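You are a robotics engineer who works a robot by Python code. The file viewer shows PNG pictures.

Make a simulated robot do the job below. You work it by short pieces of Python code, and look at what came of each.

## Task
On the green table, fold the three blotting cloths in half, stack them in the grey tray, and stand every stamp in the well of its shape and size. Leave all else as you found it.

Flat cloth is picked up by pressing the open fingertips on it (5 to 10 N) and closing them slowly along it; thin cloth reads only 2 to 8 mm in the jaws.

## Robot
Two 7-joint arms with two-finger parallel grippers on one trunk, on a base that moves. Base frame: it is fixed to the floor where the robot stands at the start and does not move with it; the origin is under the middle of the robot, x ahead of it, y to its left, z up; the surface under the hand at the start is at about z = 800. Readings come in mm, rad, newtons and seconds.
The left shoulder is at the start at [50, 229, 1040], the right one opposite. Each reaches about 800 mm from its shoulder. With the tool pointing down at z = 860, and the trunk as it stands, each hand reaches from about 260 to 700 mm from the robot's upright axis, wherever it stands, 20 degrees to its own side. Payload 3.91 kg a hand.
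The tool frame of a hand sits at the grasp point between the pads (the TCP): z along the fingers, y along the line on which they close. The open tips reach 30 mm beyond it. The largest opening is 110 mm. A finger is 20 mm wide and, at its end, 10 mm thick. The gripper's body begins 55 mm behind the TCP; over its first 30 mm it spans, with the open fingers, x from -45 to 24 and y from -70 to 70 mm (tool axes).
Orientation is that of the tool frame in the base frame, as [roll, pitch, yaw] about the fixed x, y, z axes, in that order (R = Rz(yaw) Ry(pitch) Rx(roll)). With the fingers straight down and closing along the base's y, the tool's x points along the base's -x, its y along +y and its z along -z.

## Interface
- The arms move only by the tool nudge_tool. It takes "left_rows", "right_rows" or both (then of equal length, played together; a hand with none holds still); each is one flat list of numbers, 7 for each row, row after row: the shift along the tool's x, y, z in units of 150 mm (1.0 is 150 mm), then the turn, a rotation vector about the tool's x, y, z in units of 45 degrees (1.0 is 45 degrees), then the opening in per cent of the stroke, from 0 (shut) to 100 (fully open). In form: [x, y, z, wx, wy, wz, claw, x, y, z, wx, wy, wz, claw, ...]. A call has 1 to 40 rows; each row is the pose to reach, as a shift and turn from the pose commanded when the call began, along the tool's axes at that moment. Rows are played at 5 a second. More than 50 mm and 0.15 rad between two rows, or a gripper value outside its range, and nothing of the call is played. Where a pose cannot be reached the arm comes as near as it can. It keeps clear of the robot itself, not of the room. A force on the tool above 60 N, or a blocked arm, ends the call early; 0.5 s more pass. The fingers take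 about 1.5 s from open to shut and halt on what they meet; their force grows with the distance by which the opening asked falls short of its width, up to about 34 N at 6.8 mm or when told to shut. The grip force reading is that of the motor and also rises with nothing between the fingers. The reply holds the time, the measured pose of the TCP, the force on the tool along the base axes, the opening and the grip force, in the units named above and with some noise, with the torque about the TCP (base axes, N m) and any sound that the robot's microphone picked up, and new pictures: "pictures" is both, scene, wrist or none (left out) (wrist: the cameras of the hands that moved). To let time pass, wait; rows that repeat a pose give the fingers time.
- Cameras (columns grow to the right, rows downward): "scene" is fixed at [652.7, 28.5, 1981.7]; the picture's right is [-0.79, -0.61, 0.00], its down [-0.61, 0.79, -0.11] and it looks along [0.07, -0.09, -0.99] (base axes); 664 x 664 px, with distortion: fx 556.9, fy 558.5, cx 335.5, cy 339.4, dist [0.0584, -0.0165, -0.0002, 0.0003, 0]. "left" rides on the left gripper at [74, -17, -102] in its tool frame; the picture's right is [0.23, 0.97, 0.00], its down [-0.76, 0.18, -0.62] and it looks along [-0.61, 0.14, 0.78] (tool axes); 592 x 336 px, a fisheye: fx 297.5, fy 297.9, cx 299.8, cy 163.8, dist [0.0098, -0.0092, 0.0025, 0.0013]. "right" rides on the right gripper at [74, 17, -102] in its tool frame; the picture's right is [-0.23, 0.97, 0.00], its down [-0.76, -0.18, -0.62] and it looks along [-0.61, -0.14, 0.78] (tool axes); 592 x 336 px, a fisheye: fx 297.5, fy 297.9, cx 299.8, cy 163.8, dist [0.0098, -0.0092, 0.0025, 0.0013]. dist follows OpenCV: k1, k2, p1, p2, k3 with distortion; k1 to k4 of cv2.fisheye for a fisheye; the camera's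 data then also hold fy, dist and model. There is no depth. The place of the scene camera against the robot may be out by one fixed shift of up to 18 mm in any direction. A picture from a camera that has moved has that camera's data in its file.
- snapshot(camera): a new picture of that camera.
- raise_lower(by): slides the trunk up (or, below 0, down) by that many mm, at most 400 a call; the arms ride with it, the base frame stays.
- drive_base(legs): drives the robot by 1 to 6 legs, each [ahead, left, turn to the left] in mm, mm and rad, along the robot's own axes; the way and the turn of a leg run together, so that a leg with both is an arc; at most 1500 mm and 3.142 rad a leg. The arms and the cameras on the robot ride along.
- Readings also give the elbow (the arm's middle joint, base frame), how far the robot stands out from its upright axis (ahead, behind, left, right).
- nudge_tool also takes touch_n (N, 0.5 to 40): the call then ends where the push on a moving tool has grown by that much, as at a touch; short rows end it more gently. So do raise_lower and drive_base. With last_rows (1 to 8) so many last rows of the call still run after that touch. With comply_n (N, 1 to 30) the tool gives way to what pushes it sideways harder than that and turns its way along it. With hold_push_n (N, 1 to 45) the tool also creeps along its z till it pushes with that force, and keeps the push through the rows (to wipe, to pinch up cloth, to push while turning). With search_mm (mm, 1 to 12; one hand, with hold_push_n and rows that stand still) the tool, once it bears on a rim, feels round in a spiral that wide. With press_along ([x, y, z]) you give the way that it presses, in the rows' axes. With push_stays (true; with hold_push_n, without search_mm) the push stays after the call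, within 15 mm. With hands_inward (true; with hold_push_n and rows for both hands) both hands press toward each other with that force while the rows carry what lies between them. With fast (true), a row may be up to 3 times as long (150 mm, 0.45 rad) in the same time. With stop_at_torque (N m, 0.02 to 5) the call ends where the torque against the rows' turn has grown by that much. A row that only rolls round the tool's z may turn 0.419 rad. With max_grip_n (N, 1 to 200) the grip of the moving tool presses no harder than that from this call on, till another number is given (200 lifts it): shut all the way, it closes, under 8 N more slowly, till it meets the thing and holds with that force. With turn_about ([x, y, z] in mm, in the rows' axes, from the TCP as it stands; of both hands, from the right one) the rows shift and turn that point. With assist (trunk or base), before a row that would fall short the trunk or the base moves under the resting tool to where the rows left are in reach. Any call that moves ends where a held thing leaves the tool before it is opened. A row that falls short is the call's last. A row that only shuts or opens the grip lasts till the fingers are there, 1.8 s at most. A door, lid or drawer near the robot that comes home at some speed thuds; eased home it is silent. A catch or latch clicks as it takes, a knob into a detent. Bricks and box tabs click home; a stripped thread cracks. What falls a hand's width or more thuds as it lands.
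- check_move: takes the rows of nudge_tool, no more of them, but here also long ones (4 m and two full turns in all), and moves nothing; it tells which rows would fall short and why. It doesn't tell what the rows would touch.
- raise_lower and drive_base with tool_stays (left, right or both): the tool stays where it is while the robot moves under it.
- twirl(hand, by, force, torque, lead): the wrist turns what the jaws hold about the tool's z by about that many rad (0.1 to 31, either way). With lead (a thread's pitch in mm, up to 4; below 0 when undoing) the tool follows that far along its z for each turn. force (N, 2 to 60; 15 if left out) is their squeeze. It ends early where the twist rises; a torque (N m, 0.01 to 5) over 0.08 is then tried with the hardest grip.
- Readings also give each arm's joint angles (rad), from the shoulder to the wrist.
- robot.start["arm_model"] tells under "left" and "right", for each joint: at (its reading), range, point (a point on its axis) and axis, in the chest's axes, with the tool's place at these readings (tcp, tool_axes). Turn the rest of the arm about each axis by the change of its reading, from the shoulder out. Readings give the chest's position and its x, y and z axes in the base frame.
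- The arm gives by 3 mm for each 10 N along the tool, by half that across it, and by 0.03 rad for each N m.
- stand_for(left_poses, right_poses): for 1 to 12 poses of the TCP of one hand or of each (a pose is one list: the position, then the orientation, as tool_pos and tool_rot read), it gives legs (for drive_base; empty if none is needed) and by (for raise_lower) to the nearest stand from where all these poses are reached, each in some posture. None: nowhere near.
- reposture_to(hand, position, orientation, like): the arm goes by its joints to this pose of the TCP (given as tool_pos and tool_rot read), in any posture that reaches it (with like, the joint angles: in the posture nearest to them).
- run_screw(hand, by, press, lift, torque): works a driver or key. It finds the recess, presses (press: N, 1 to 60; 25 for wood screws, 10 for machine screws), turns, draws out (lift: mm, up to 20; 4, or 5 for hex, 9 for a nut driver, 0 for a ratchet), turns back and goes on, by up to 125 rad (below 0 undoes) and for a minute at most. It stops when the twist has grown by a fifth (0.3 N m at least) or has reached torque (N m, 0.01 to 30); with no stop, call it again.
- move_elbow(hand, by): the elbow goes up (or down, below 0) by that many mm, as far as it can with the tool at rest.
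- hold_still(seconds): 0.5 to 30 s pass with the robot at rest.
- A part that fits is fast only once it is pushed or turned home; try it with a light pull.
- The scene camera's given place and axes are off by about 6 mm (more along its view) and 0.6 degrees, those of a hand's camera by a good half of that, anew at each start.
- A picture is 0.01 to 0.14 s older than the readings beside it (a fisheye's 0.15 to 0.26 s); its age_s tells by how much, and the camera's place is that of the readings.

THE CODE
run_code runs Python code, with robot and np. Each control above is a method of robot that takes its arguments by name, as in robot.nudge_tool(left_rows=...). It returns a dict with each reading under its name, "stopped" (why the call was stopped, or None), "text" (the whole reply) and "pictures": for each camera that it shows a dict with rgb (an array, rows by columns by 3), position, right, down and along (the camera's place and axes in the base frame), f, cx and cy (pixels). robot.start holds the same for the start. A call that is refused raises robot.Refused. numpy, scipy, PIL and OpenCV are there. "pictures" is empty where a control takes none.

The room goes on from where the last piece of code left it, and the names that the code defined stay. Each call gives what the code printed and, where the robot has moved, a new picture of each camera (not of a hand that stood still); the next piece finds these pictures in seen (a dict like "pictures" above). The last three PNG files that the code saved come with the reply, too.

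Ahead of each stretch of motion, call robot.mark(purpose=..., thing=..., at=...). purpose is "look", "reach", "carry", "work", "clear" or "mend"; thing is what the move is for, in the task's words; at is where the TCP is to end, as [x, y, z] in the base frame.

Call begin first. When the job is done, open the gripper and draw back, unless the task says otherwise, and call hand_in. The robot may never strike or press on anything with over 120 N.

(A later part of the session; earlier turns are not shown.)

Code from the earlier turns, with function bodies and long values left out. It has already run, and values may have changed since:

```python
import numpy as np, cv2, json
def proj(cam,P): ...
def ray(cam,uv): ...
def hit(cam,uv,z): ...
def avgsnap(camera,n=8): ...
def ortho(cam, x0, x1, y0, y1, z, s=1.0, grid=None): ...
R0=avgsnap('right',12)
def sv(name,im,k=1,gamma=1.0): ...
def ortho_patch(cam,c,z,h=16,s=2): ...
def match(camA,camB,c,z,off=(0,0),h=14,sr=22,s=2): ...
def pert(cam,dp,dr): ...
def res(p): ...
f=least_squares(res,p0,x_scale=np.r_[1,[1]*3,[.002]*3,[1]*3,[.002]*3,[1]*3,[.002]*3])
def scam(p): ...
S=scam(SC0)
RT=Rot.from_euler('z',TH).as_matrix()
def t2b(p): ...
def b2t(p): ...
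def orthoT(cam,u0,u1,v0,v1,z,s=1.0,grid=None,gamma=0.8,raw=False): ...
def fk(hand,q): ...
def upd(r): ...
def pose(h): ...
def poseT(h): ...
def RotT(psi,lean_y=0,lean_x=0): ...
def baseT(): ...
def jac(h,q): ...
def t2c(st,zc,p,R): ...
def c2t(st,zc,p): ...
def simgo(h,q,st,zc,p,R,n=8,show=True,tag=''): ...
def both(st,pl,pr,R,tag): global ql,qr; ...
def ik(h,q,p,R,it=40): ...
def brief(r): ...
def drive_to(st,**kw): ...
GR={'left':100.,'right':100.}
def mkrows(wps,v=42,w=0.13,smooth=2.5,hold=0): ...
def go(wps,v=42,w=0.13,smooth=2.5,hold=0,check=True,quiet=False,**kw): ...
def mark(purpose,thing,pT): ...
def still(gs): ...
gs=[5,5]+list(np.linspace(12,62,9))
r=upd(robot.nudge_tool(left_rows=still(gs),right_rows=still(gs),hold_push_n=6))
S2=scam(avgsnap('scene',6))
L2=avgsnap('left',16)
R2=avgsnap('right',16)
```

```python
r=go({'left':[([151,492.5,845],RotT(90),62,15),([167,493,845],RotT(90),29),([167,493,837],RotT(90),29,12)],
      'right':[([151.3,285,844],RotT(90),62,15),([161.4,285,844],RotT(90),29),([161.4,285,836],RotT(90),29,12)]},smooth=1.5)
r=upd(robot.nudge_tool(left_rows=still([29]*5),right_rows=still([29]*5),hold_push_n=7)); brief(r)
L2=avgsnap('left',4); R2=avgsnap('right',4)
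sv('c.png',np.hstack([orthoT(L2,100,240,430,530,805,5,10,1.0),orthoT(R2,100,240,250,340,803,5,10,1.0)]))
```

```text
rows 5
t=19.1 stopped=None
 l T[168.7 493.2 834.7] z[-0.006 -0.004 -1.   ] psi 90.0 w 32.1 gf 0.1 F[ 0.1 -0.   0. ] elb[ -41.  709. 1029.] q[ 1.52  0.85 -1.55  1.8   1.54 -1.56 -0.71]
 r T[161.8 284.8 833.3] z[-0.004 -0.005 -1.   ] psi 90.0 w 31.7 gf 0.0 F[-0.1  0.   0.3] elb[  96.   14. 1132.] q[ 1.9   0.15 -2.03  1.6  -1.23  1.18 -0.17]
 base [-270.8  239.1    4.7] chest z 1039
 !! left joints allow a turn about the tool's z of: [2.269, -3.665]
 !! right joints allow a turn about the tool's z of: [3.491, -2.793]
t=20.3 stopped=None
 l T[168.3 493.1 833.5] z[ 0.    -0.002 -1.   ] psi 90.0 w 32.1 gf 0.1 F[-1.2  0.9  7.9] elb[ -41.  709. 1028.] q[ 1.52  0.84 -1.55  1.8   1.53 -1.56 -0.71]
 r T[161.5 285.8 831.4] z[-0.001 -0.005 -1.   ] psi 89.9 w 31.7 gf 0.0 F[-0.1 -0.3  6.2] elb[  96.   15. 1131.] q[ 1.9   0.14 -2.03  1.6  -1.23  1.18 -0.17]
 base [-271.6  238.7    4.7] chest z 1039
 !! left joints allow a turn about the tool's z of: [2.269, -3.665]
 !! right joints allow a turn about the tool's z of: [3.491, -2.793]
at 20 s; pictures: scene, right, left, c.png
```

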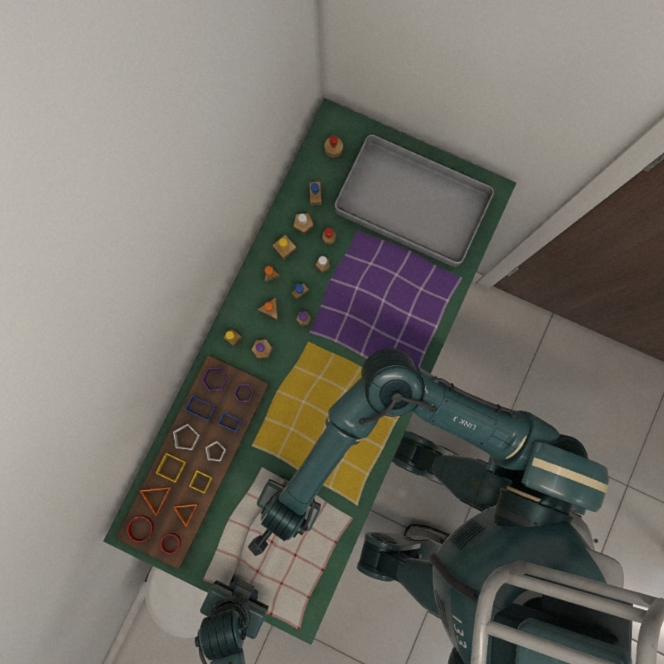

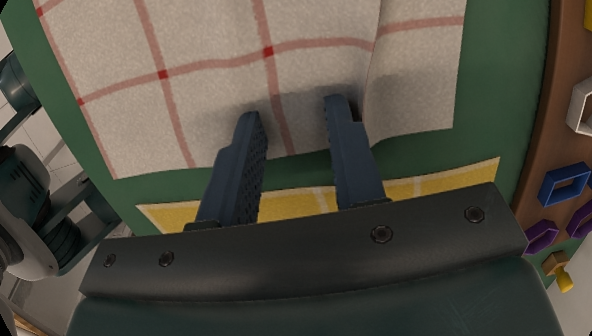

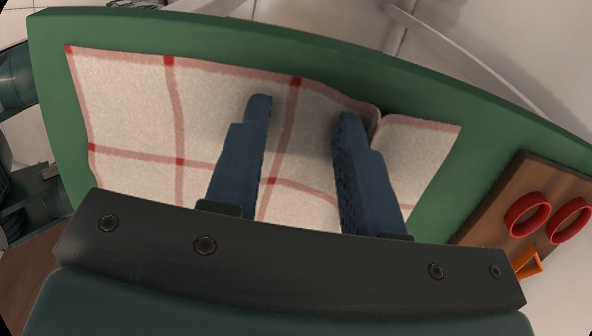

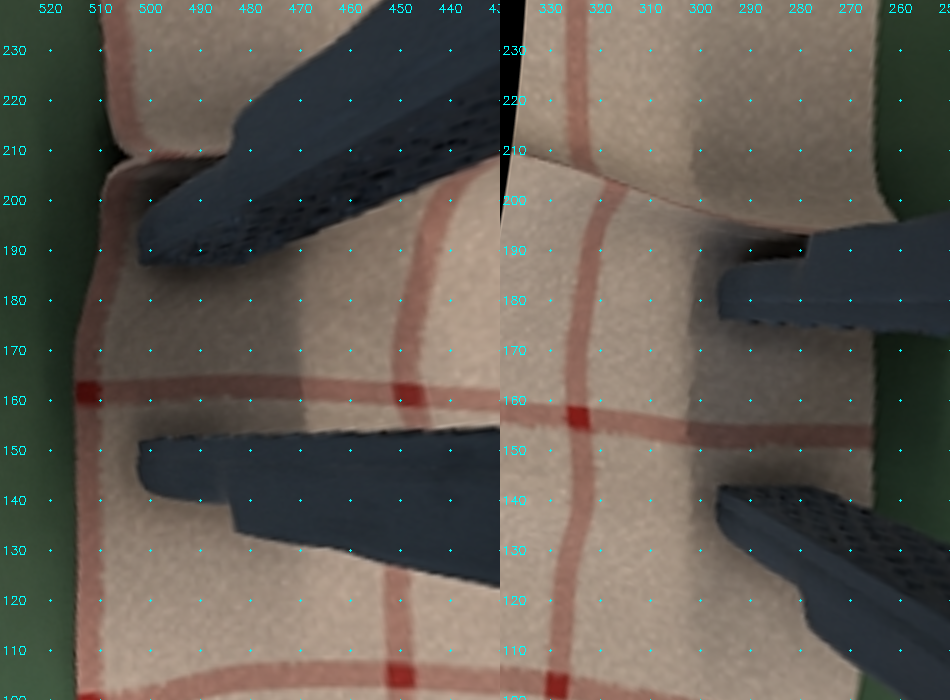

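```python
mark('work','white blotting cloth',[165,389,833])
gs=[18,6,0,0]
r=upd(robot.nudge_tool(left_rows=still(gs),right_rows=still(gs),hold_push_n=7)); brief(r)
GR['left']=GR['right']=0.
L2=avgsnap('left',6); R2=avgsnap('right',6)
sv('a.png',L2['rgb'][20:240,170:450],4,0.9); sv('b.png',R2['rgb'][0:230,150:430],4,0.9)
```

```text
t=22.3 stopped=None
 l T[168.3 492.1 833.7] z[ 0.    -0.004 -1.   ] psi 90.0 w 0.0 gf 18.5 F[-0.3 -1.2  7.1] elb[ -41.  709. 1028.] q[ 1.52  0.84 -1.55  1.8   1.53 -1.56 -0.7 ]
 r T[161.4 286.  831.4] z[ 0.004 -0.002 -1.   ] psi 90.5 w 7.6 gf 26.2 F[0.5 1.6 6.4] elb[  96.   14. 1131.] q[ 1.9   0.15 -2.03  1.61 -1.24  1.18 -0.18]
 base [-271.3  238.7    4.7] chest z 1039
 !! left joints allow a turn about the tool's z of: [2.269, -3.665]
 !! right joints allow a turn about the tool's z of: [3.491, -2.793]
at 22 s; pictures: scene, right, left, a.png, b.png
```

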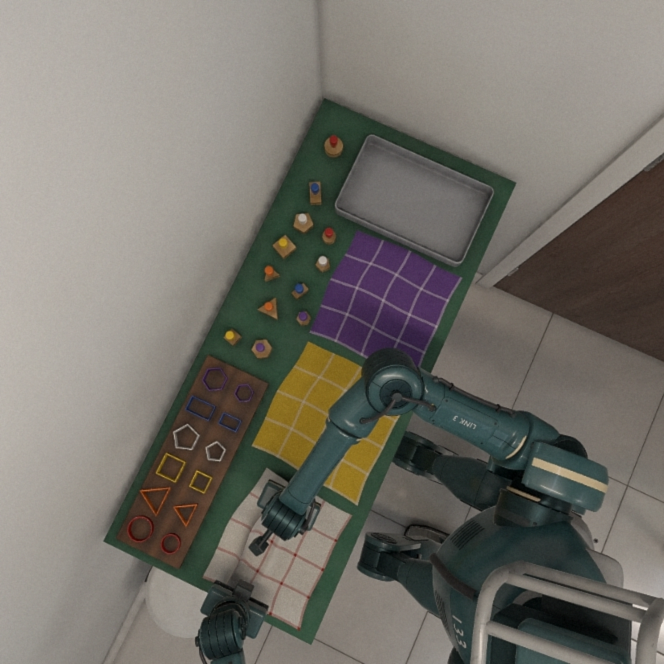

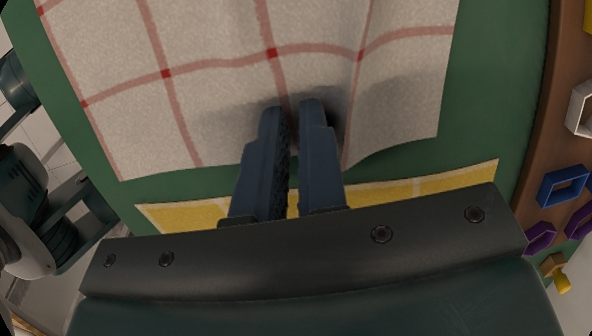

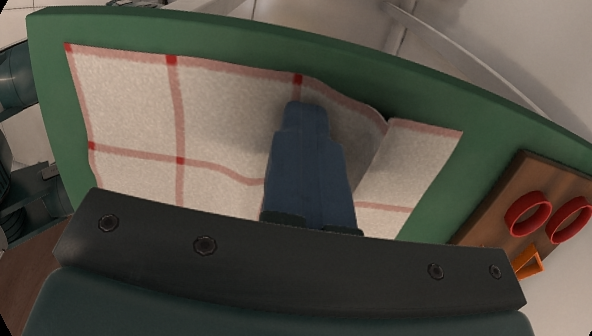

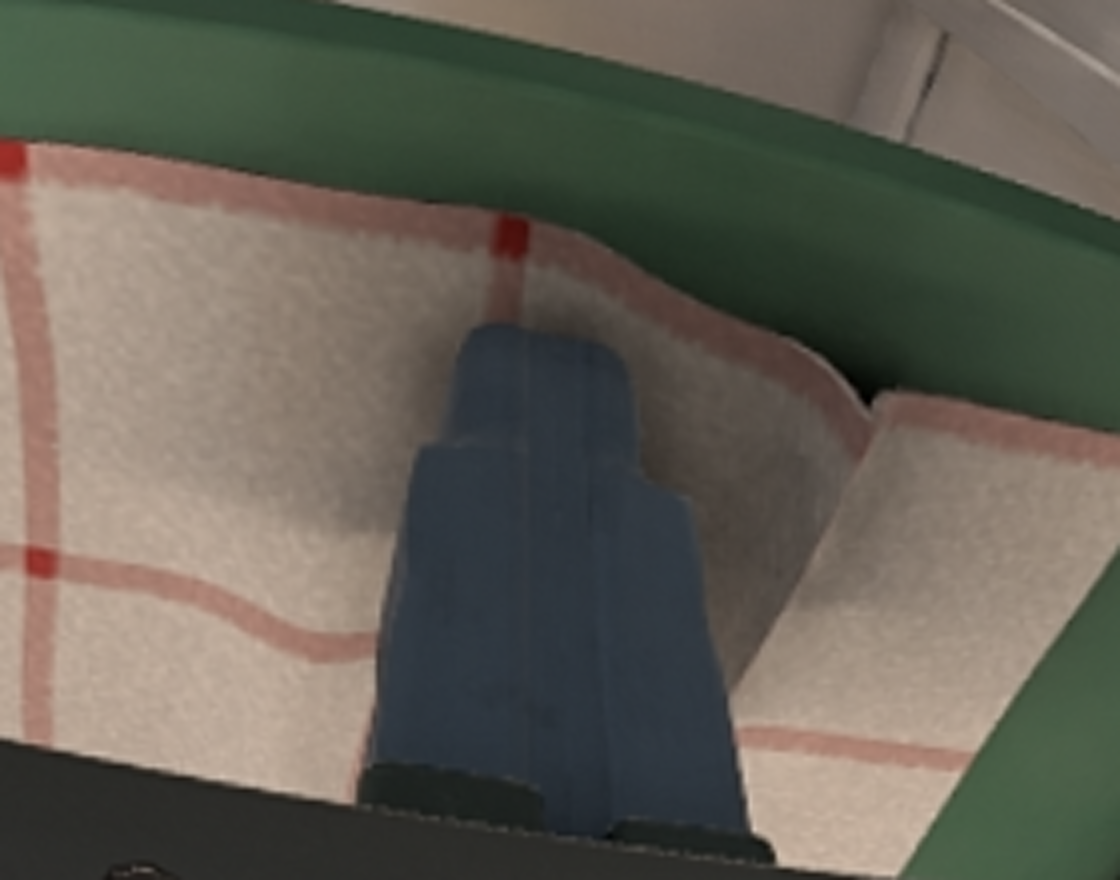

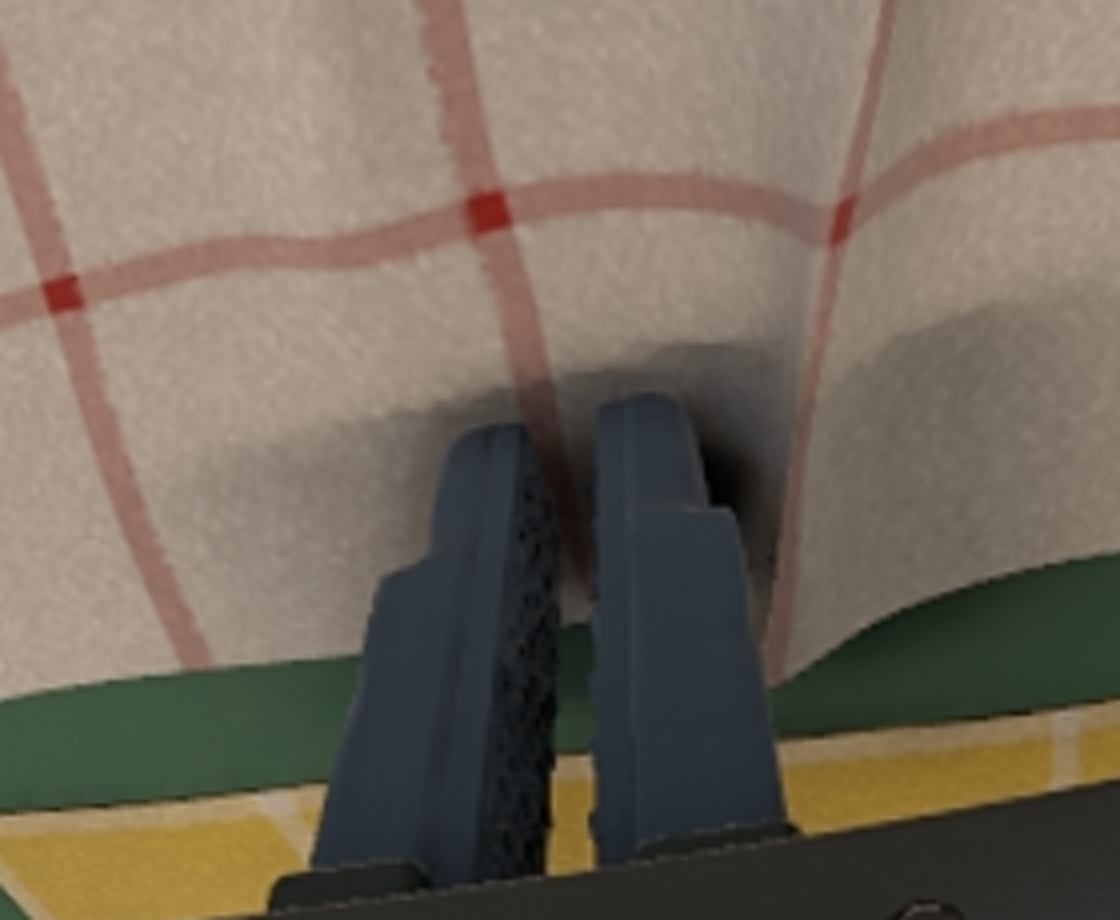

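```python
mark('mend','white blotting cloth',[162,493,848])
r=go({'left':[([168,493,848],RotT(90),0,12),([162,493,850],RotT(90),48)],
      'right':[([161.4,286,846],RotT(90),0,12),([161.4,286,858],RotT(90),0,12)]},smooth=1.5)
L2=avgsnap('left',6); R2=avgsnap('right',6); S2=scam(avgsnap('scene',6))
sv('a.png',L2['rgb'][20:240,120:500],4,0.9); sv('b.png',R2['rgb'][0:230,100:480],4,0.9); sv('c.png',orthoT(S2,0,300,230,540,803,3,20))
```

```text
rows 6
t=23.9 stopped=None
 l T[162.2 493.5 846.7] z[-0.006  0.004 -1.   ] psi 89.9 w 52.8 gf 0.0 F[ 0.1 -0.3 -0.2] elb[ -44.  711. 1033.] q[ 1.54  0.86 -1.53  1.83  1.55 -1.59 -0.69]
 r T[161.1 285.4 854.9] z[-0.002  0.005 -1.   ] psi 89.6 w 2.5 gf 8.1 F[-0.1  0.4  0.3] elb[  93.    8. 1142.] q[ 1.93  0.16 -2.    1.61 -1.2   1.22 -0.18]
 base [-270.5  239.2    4.7] chest z 1040
 !! left joints allow a turn about the tool's z of: [2.269, -3.665]
 !! right joints allow a turn about the tool's z of: [3.665, -2.793]
at 24 s; pictures: scene, right, left, a.png, b.png, c.png
```

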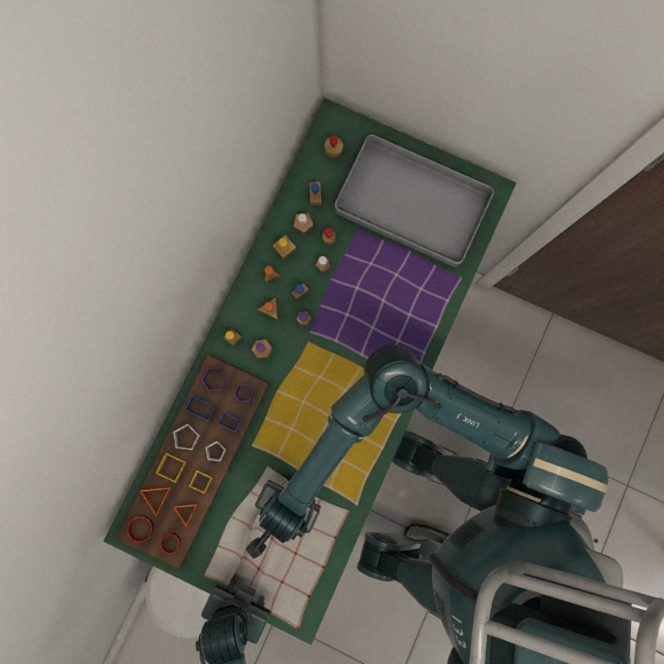

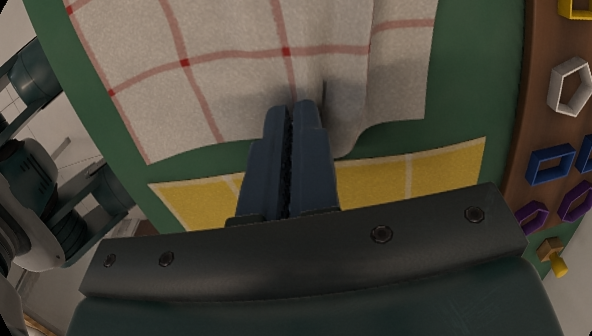

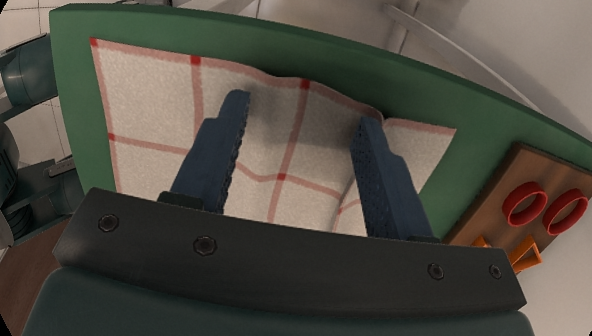

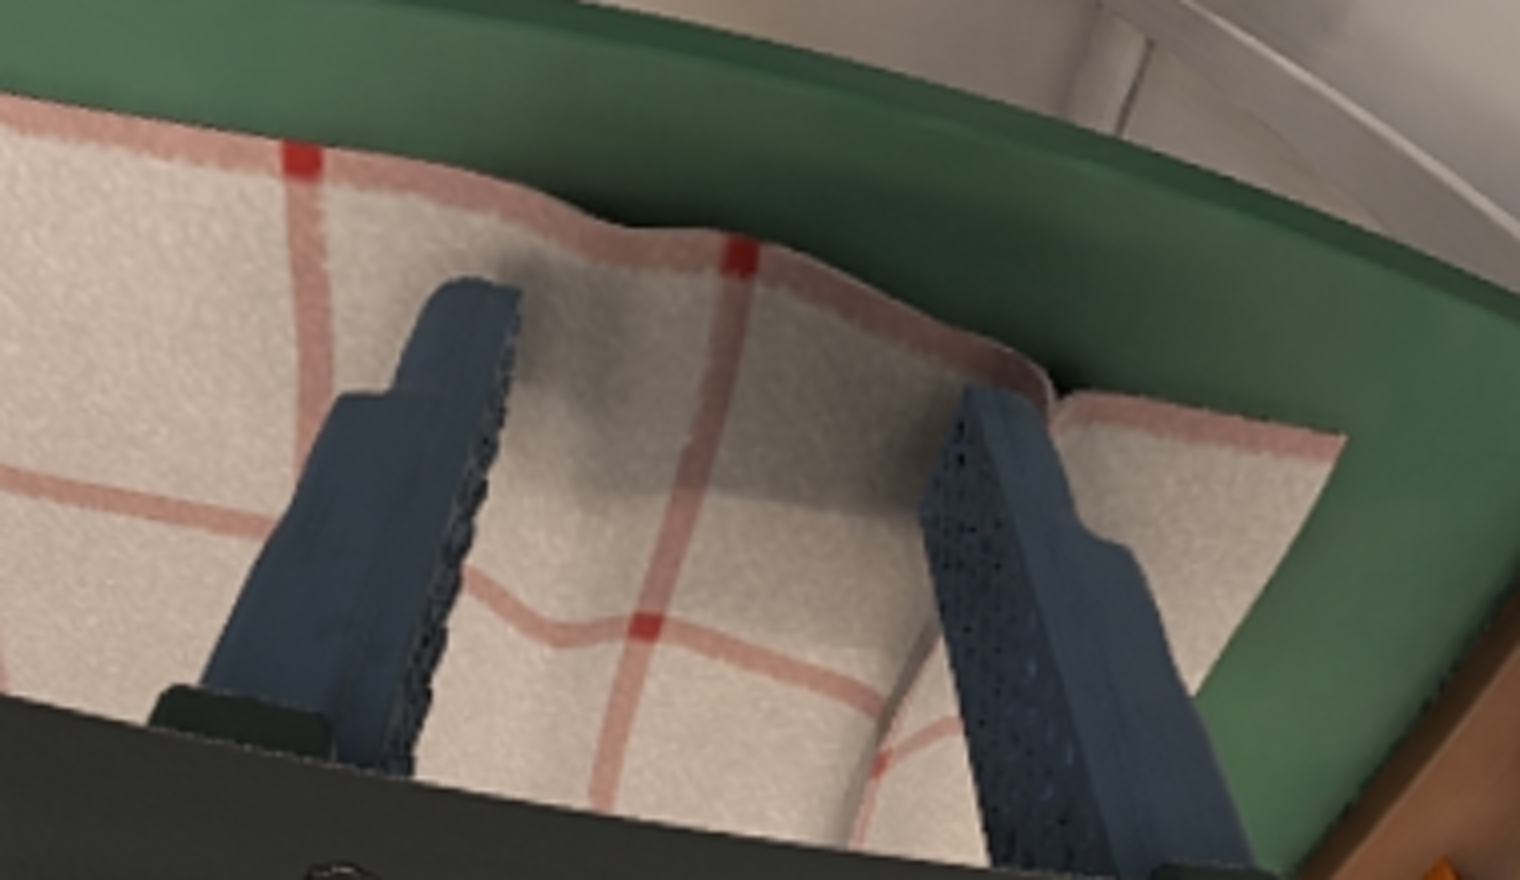

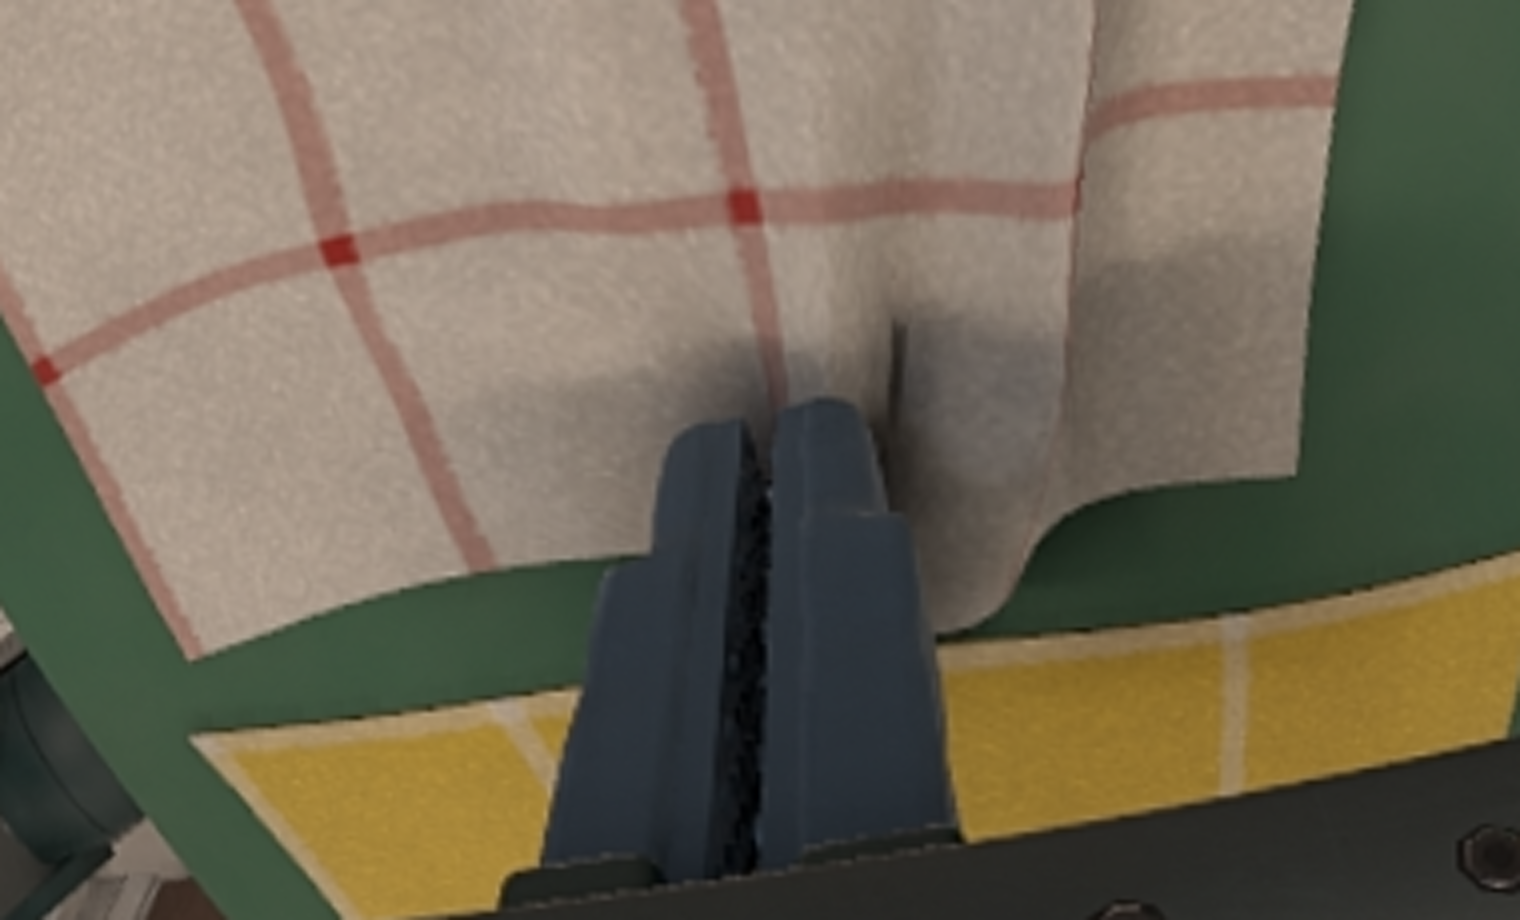

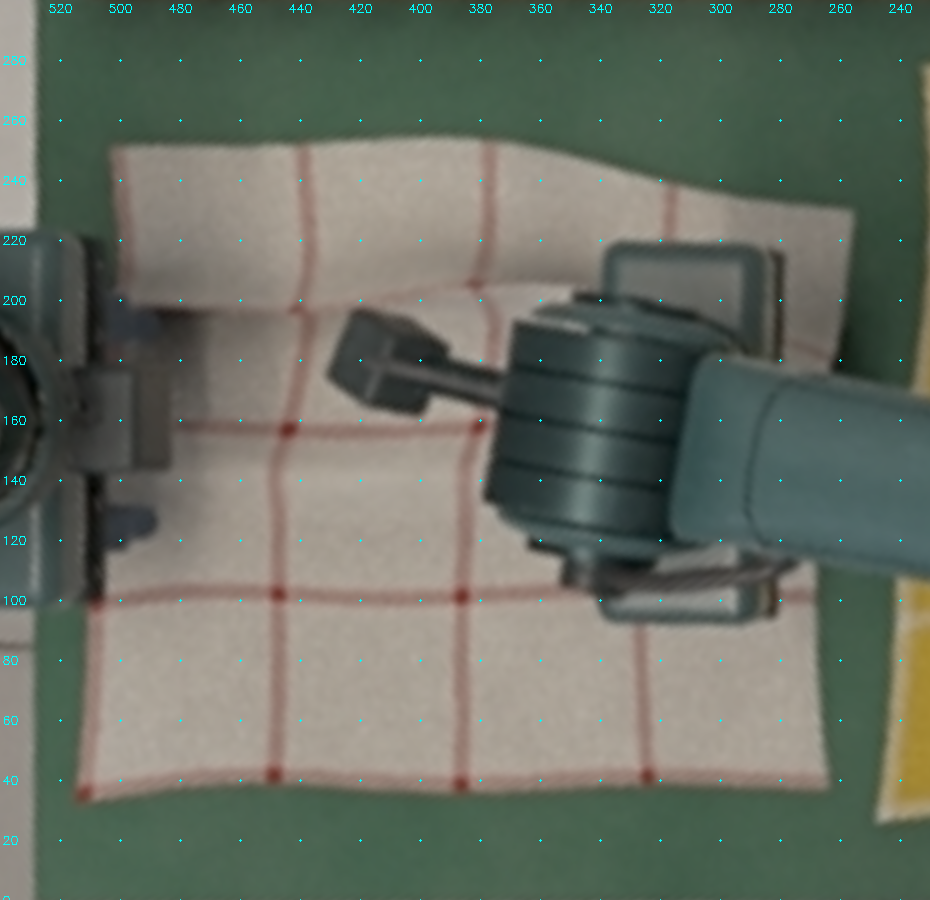

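```python
sv('c.png',np.hstack([orthoT(L2,80,270,410,530,806,5,10,1.0),orthoT(R2,80,270,250,340,815,5,10,1.0)]))
```

```text
at 24 s; pictures: c.png
```

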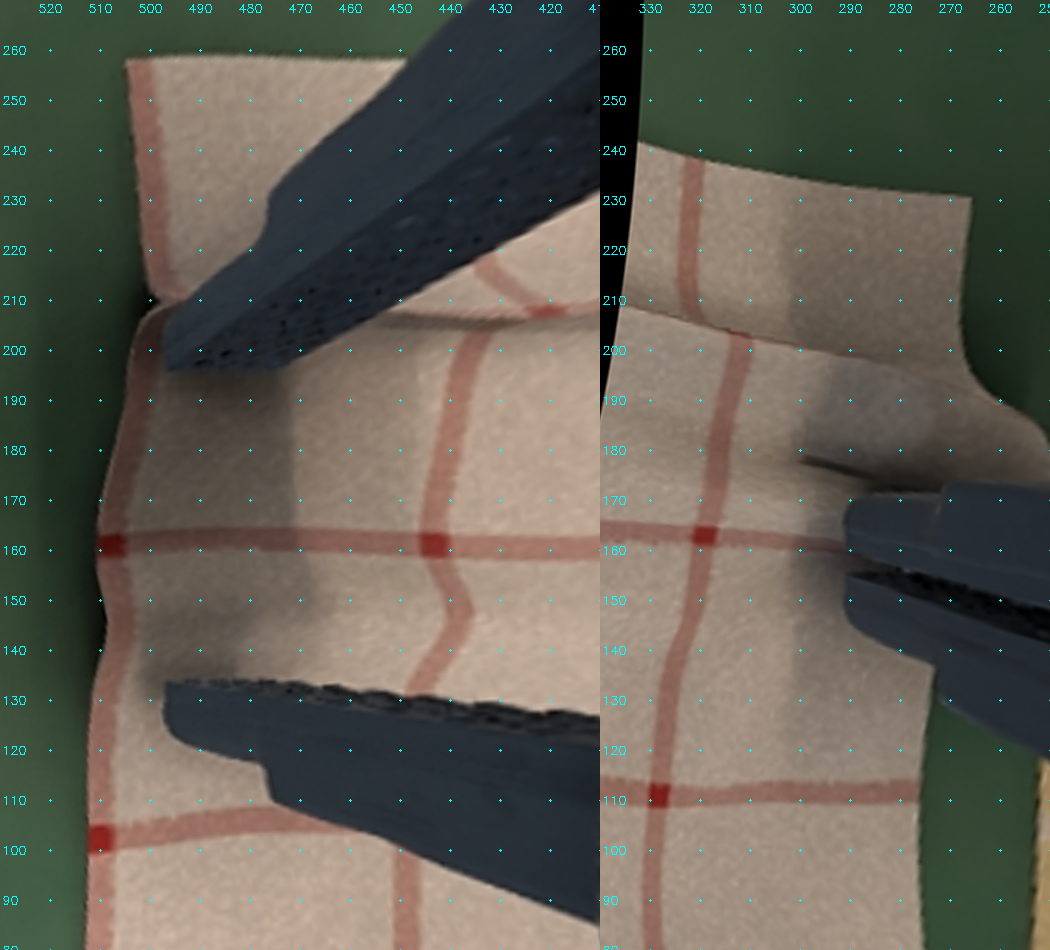

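```python
mark('work','white blotting cloth',[167.6,487,833])
r=go({'left':[([167.6,487,843],RotT(90),46,15),([167.6,487,836],RotT(90),46,12)]},smooth=1.5)
gs=[46]*5+list(np.linspace(41,0,9))+[0,0]
r=upd(robot.nudge_tool(left_rows=still(gs),hold_push_n=7)); brief(r)
GR['left']=0.
L2=avgsnap('left',6)
sv('a.png',L2['rgb'][20:240,120:500],4,0.9)
```

```text
rows 3
t=25.0 stopped=None
 l T[167.3 487.4 835.9] z[-0.002 -0.005 -1.   ] psi 90.5 w 50.0 gf 0.2 F[0.3 0.  0. ] elb[ -39.  707. 1027.] q[ 1.51  0.84 -1.54  1.81  1.54 -1.57 -0.68]
 r T[161.1 285.4 854.9] z[-0.002  0.003 -1.   ] psi 89.6 w 2.5 gf 8.4 F[0.  0.5 0.2] elb[  93.    8. 1142.] q[ 1.94  0.16 -2.    1.61 -1.2   1.22 -0.18]
 base [-270.6  239.2    4.7] chest z 1040
 !! left joints allow a turn about the tool's z of: [2.269, -3.665]
t=29.7 stopped=None
 l T[167.2 486.2 833.6] z[ 0.    -0.002 -1.   ] psi 90.3 w 8.7 gf 22.6 F[-1.8 -2.1  7.5] elb[ -38.  706. 1026.] q[ 1.51  0.83 -1.54  1.81  1.52 -1.56 -0.68]
 r T[160.8 285.1 855.2] z[-0.002  0.005 -1.   ] psi 89.6 w 2.5 gf 8.5 F[-0.2  0.5  0. ] elb[  93.    8. 1142.] q[ 1.93  0.16 -2.    1.61 -1.2   1.22 -0.18]
 base [-271.1  238.8    4.7] chest z 1040
 !! left joints allow a turn about the tool's z of: [2.269, -3.665]
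at 30 s; pictures: scene, left, a.png
```

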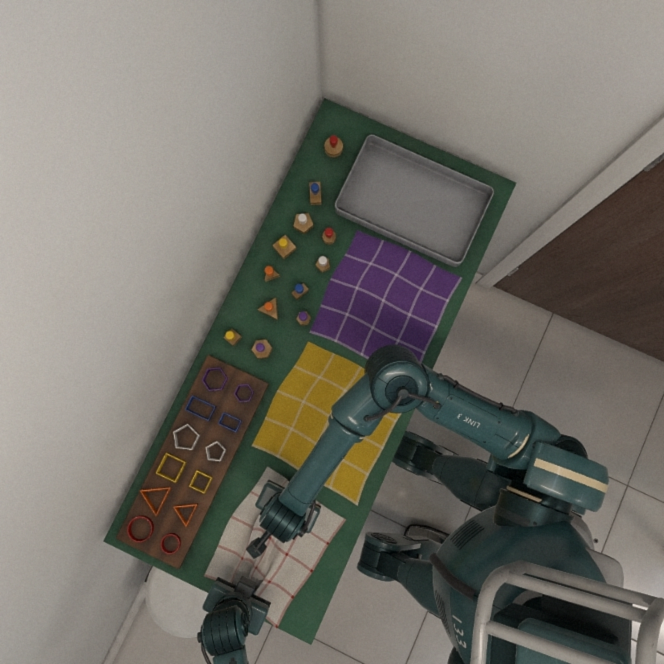

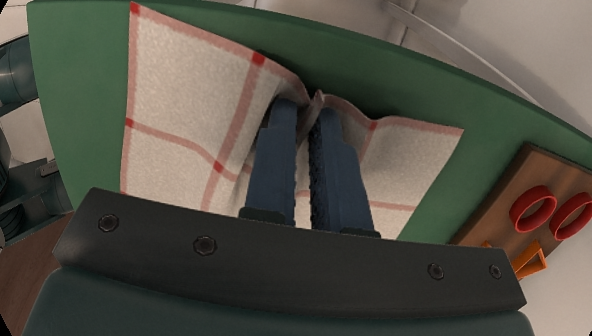

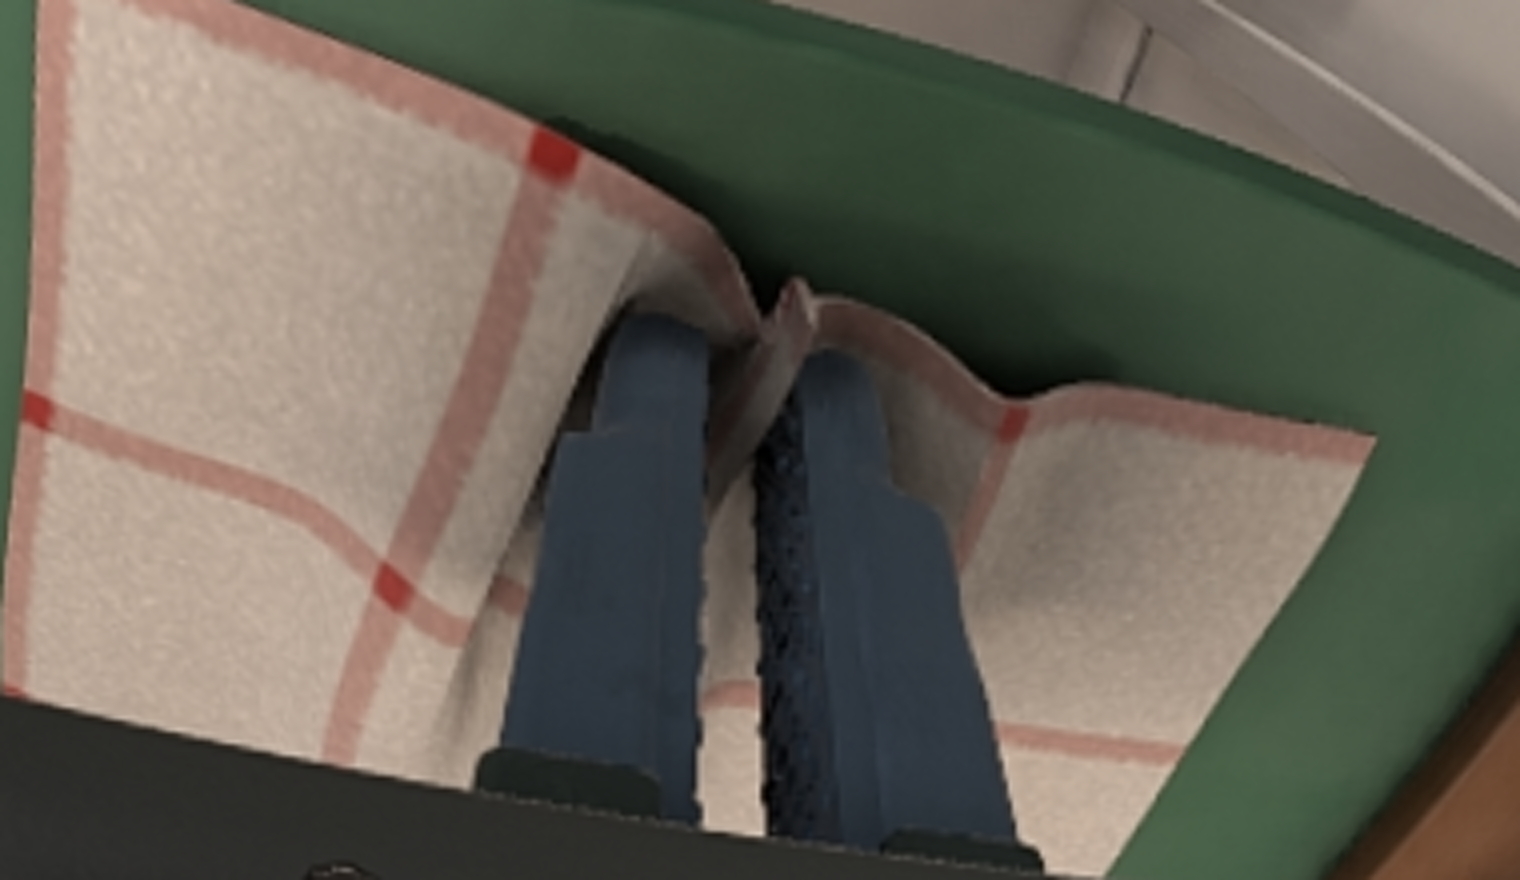

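```python
mark('work','white blotting cloth',[164,386,995])
r=go({'left':[([166,486,857],RotT(90),0,15),([164,487,995],RotT(90),0,28)],
      'right':[([161,285,857],RotT(90),0,15),([164,285,995],RotT(90),0,28)]},smooth=2)
L2=avgsnap('left',4); R2=avgsnap('right',4); S2=scam(avgsnap('scene',6))
sv('a.png',L2['rgb'],2.5,0.9); sv('b.png',R2['rgb'],2.5,0.9); sv('c.png',orthoT(S2,0,300,200,620,900,3,20))
```

```text
rows 9
t=32.1 stopped=None
 l T[164.3 487.7 991.7] z[ 0.001  0.002 -1.   ] psi 89.8 w 3.6 gf 5.5 F[ 0.2 -0.3 -0.5] elb[ -36.  697. 1101.] q[ 1.83  0.79 -1.46  1.71  1.8  -1.83 -0.7 ]
 r T[164.9 286.4 995.3] z[-0.    -0.002 -1.   ] psi 90.1 w 2.5 gf 7.9 F[-0.2  0.1  0. ] elb[  67.    2. 1197.] q[ 2.12  0.18 -1.82  1.48 -1.02  1.5  -0.28]
 base [-270.5  239.2    4.7] chest z 1039
 !! left joints allow a turn about the tool's z of: [2.269, -3.665]
 !! right joints allow a turn about the tool's z of: [3.84, -2.793]
at 33 s; pictures: scene, right, left, a.png, b.png, c.png
```

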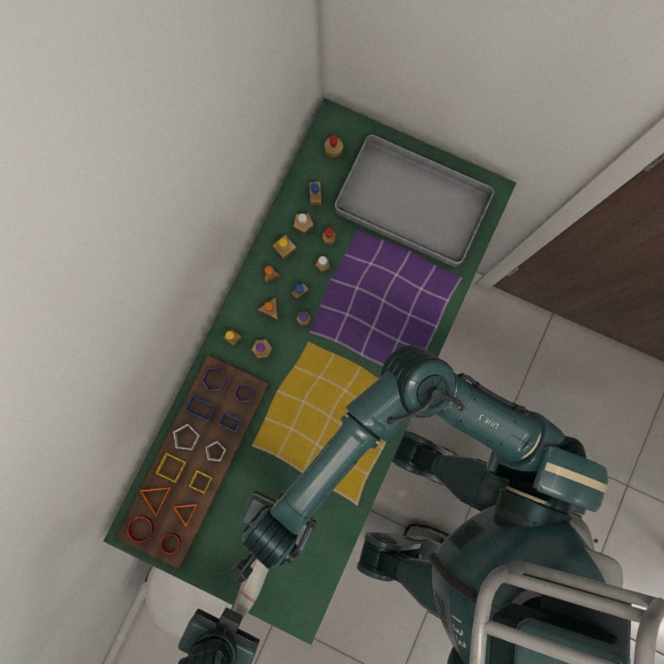

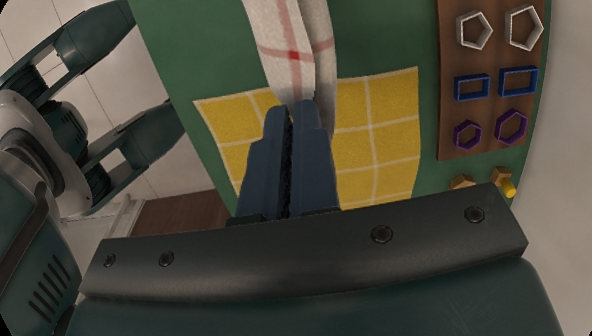

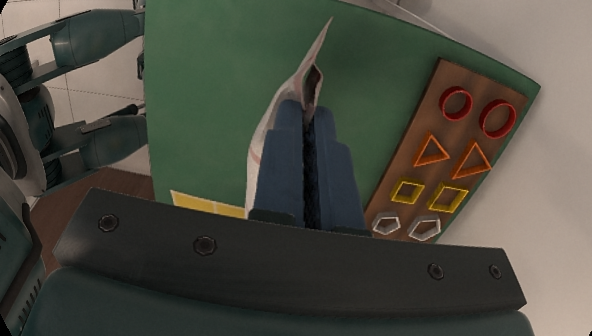

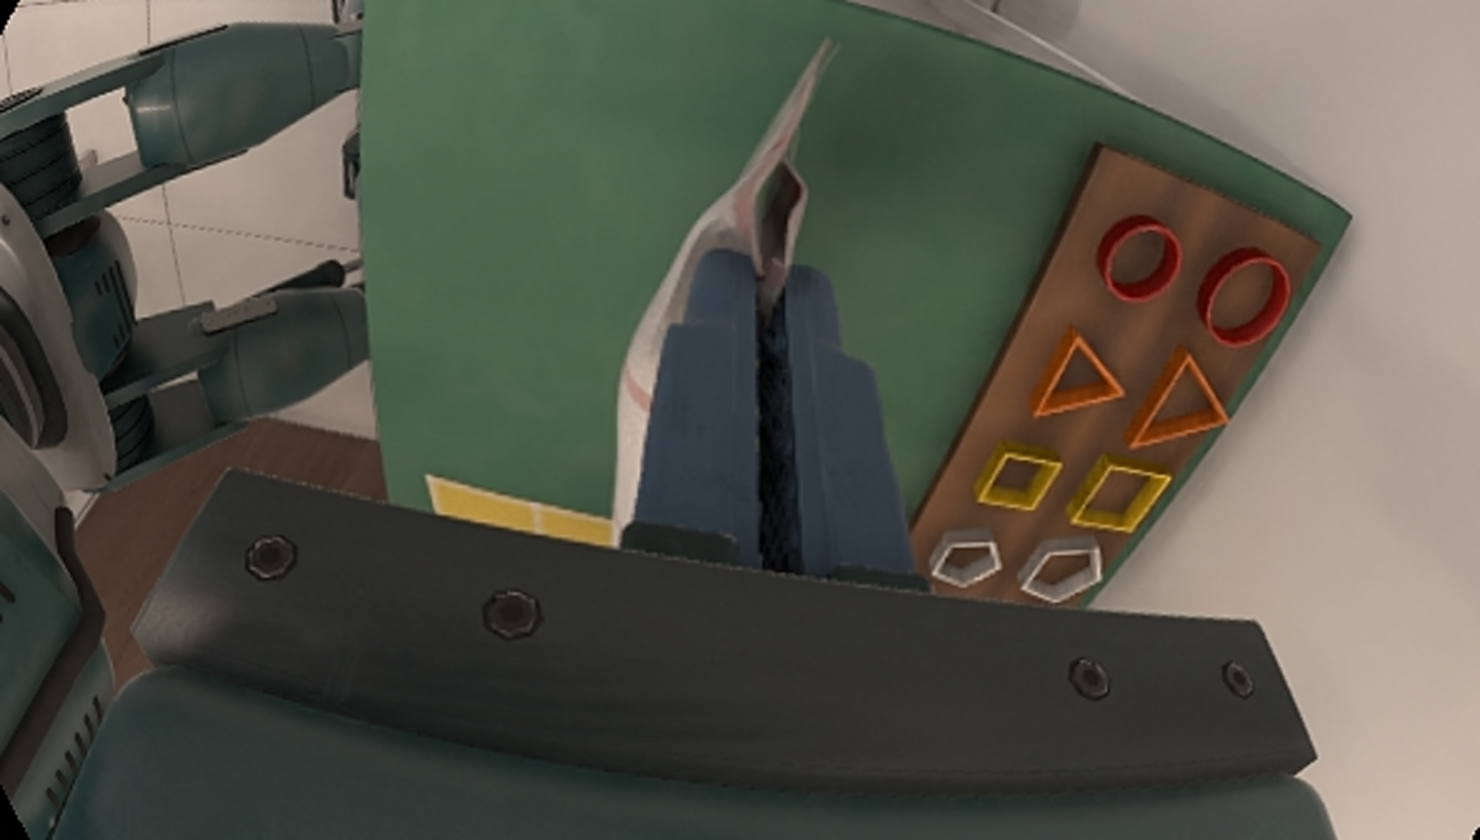

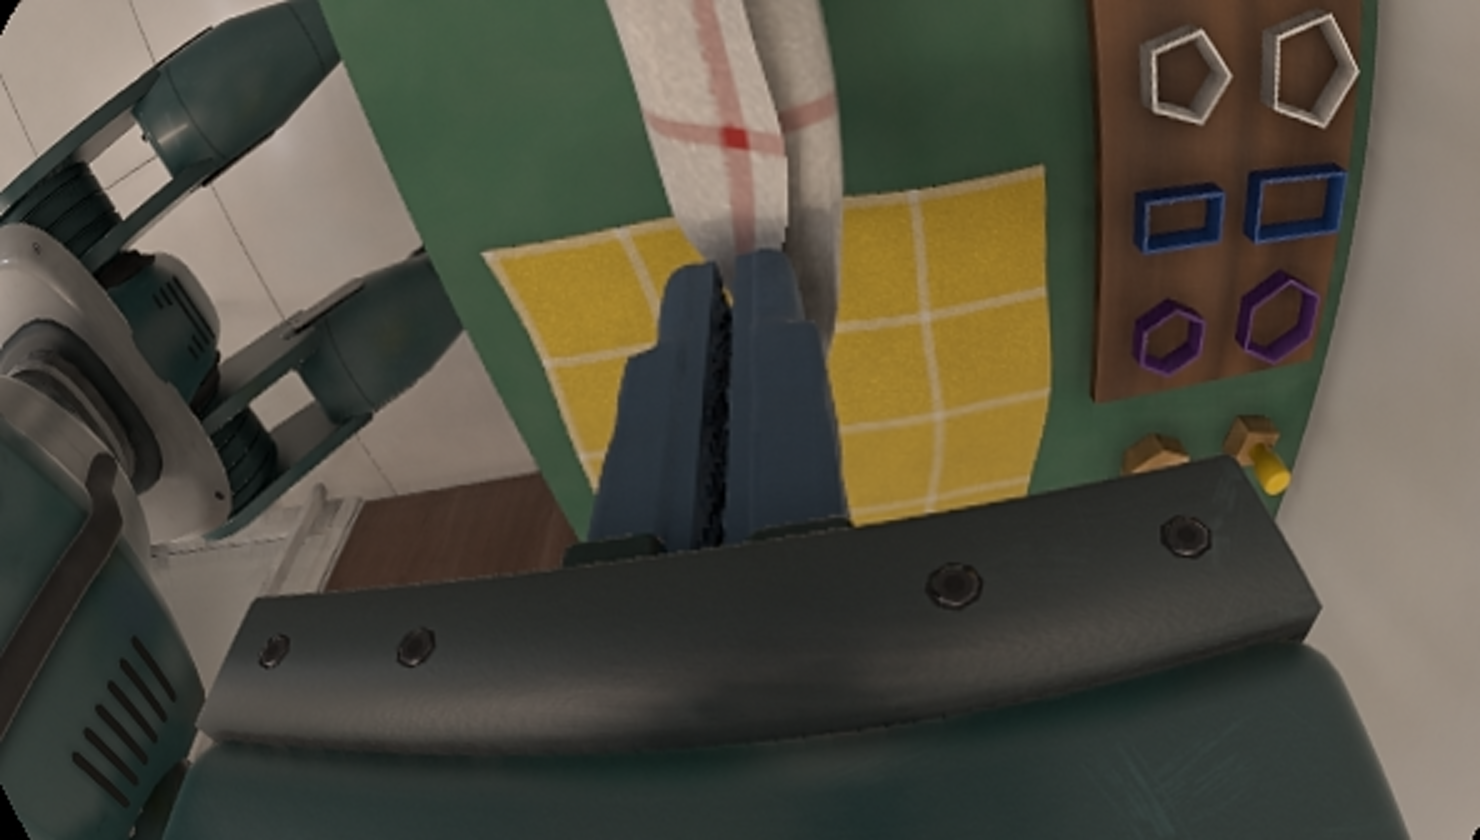

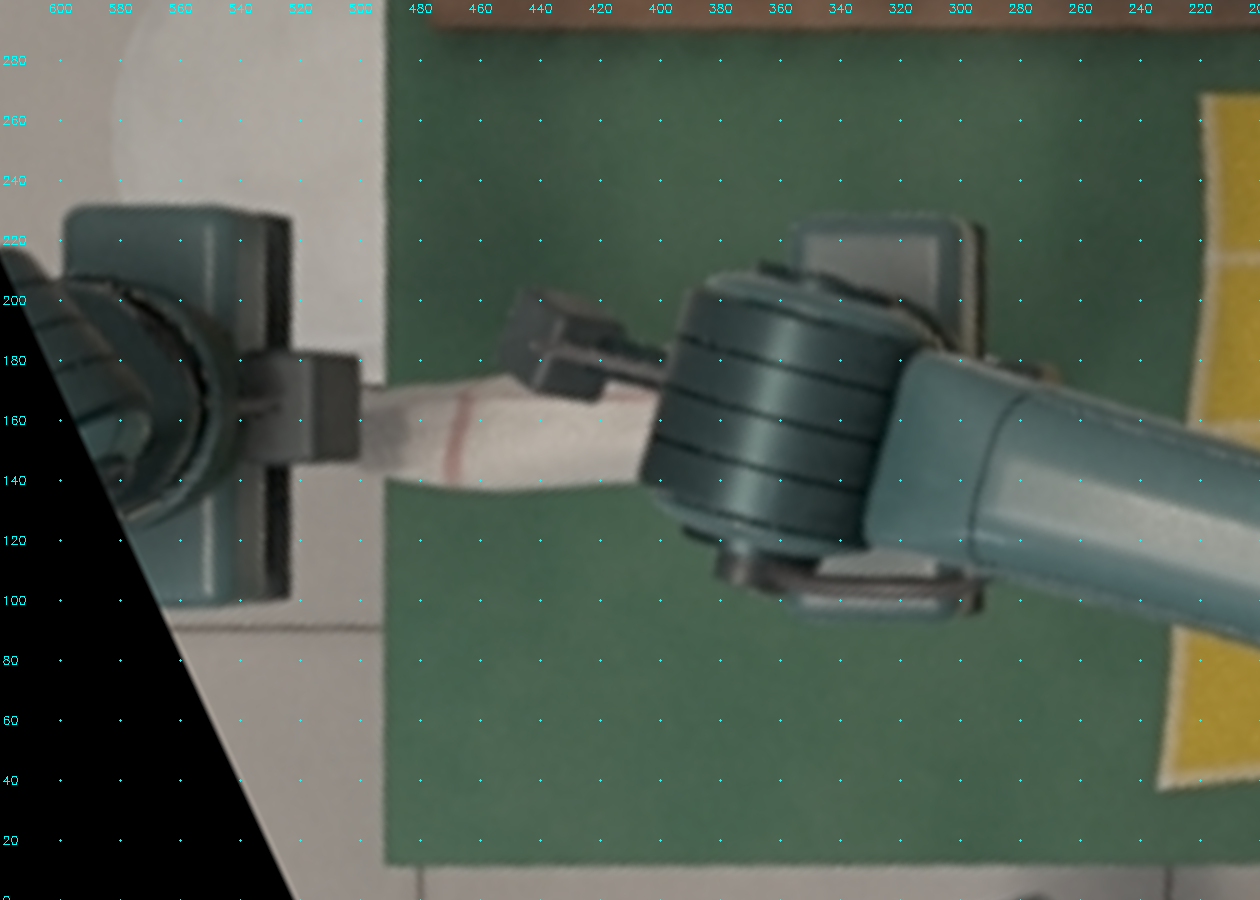

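```python
def rayT(cam,uv): return b2t(cam['position']), ray(cam,uv)[0]@RT
def tri(obs):
    A=np.zeros((3,3)); b=np.zeros(3)
    for cam,uv in obs:
        o,d=rayT(cam,uv); M=np.eye(3)-np.outer(d,d); A+=M; b+=M@o
    p=np.linalg.solve(A,b)
    return p,[np.linalg.norm(np.cross(p-rayT(c,uv)[0],rayT(c,uv)[1])) for c,uv in obs]
o,d=rayT(L2,[332,17])
for v in (505,510,515): print(o+d*(v-o[1])/d[1])
R0c=pert(R0,f.x[13:16],f.x[16:19])
for z in (830,840,850):
    sv('abc'[(z-830)//10]+'.png',np.hstack([orthoT(R0c,0,200,-450,-270,z,3,20),orthoT(S,0,200,-450,-270,z,3,20)]))
```

```text
[200.3698 505.     726.4504]
[195.6219 510.     759.1447]
[190.8739 515.     791.8389]
at 33 s; pictures: a.png, b.png, c.png
```

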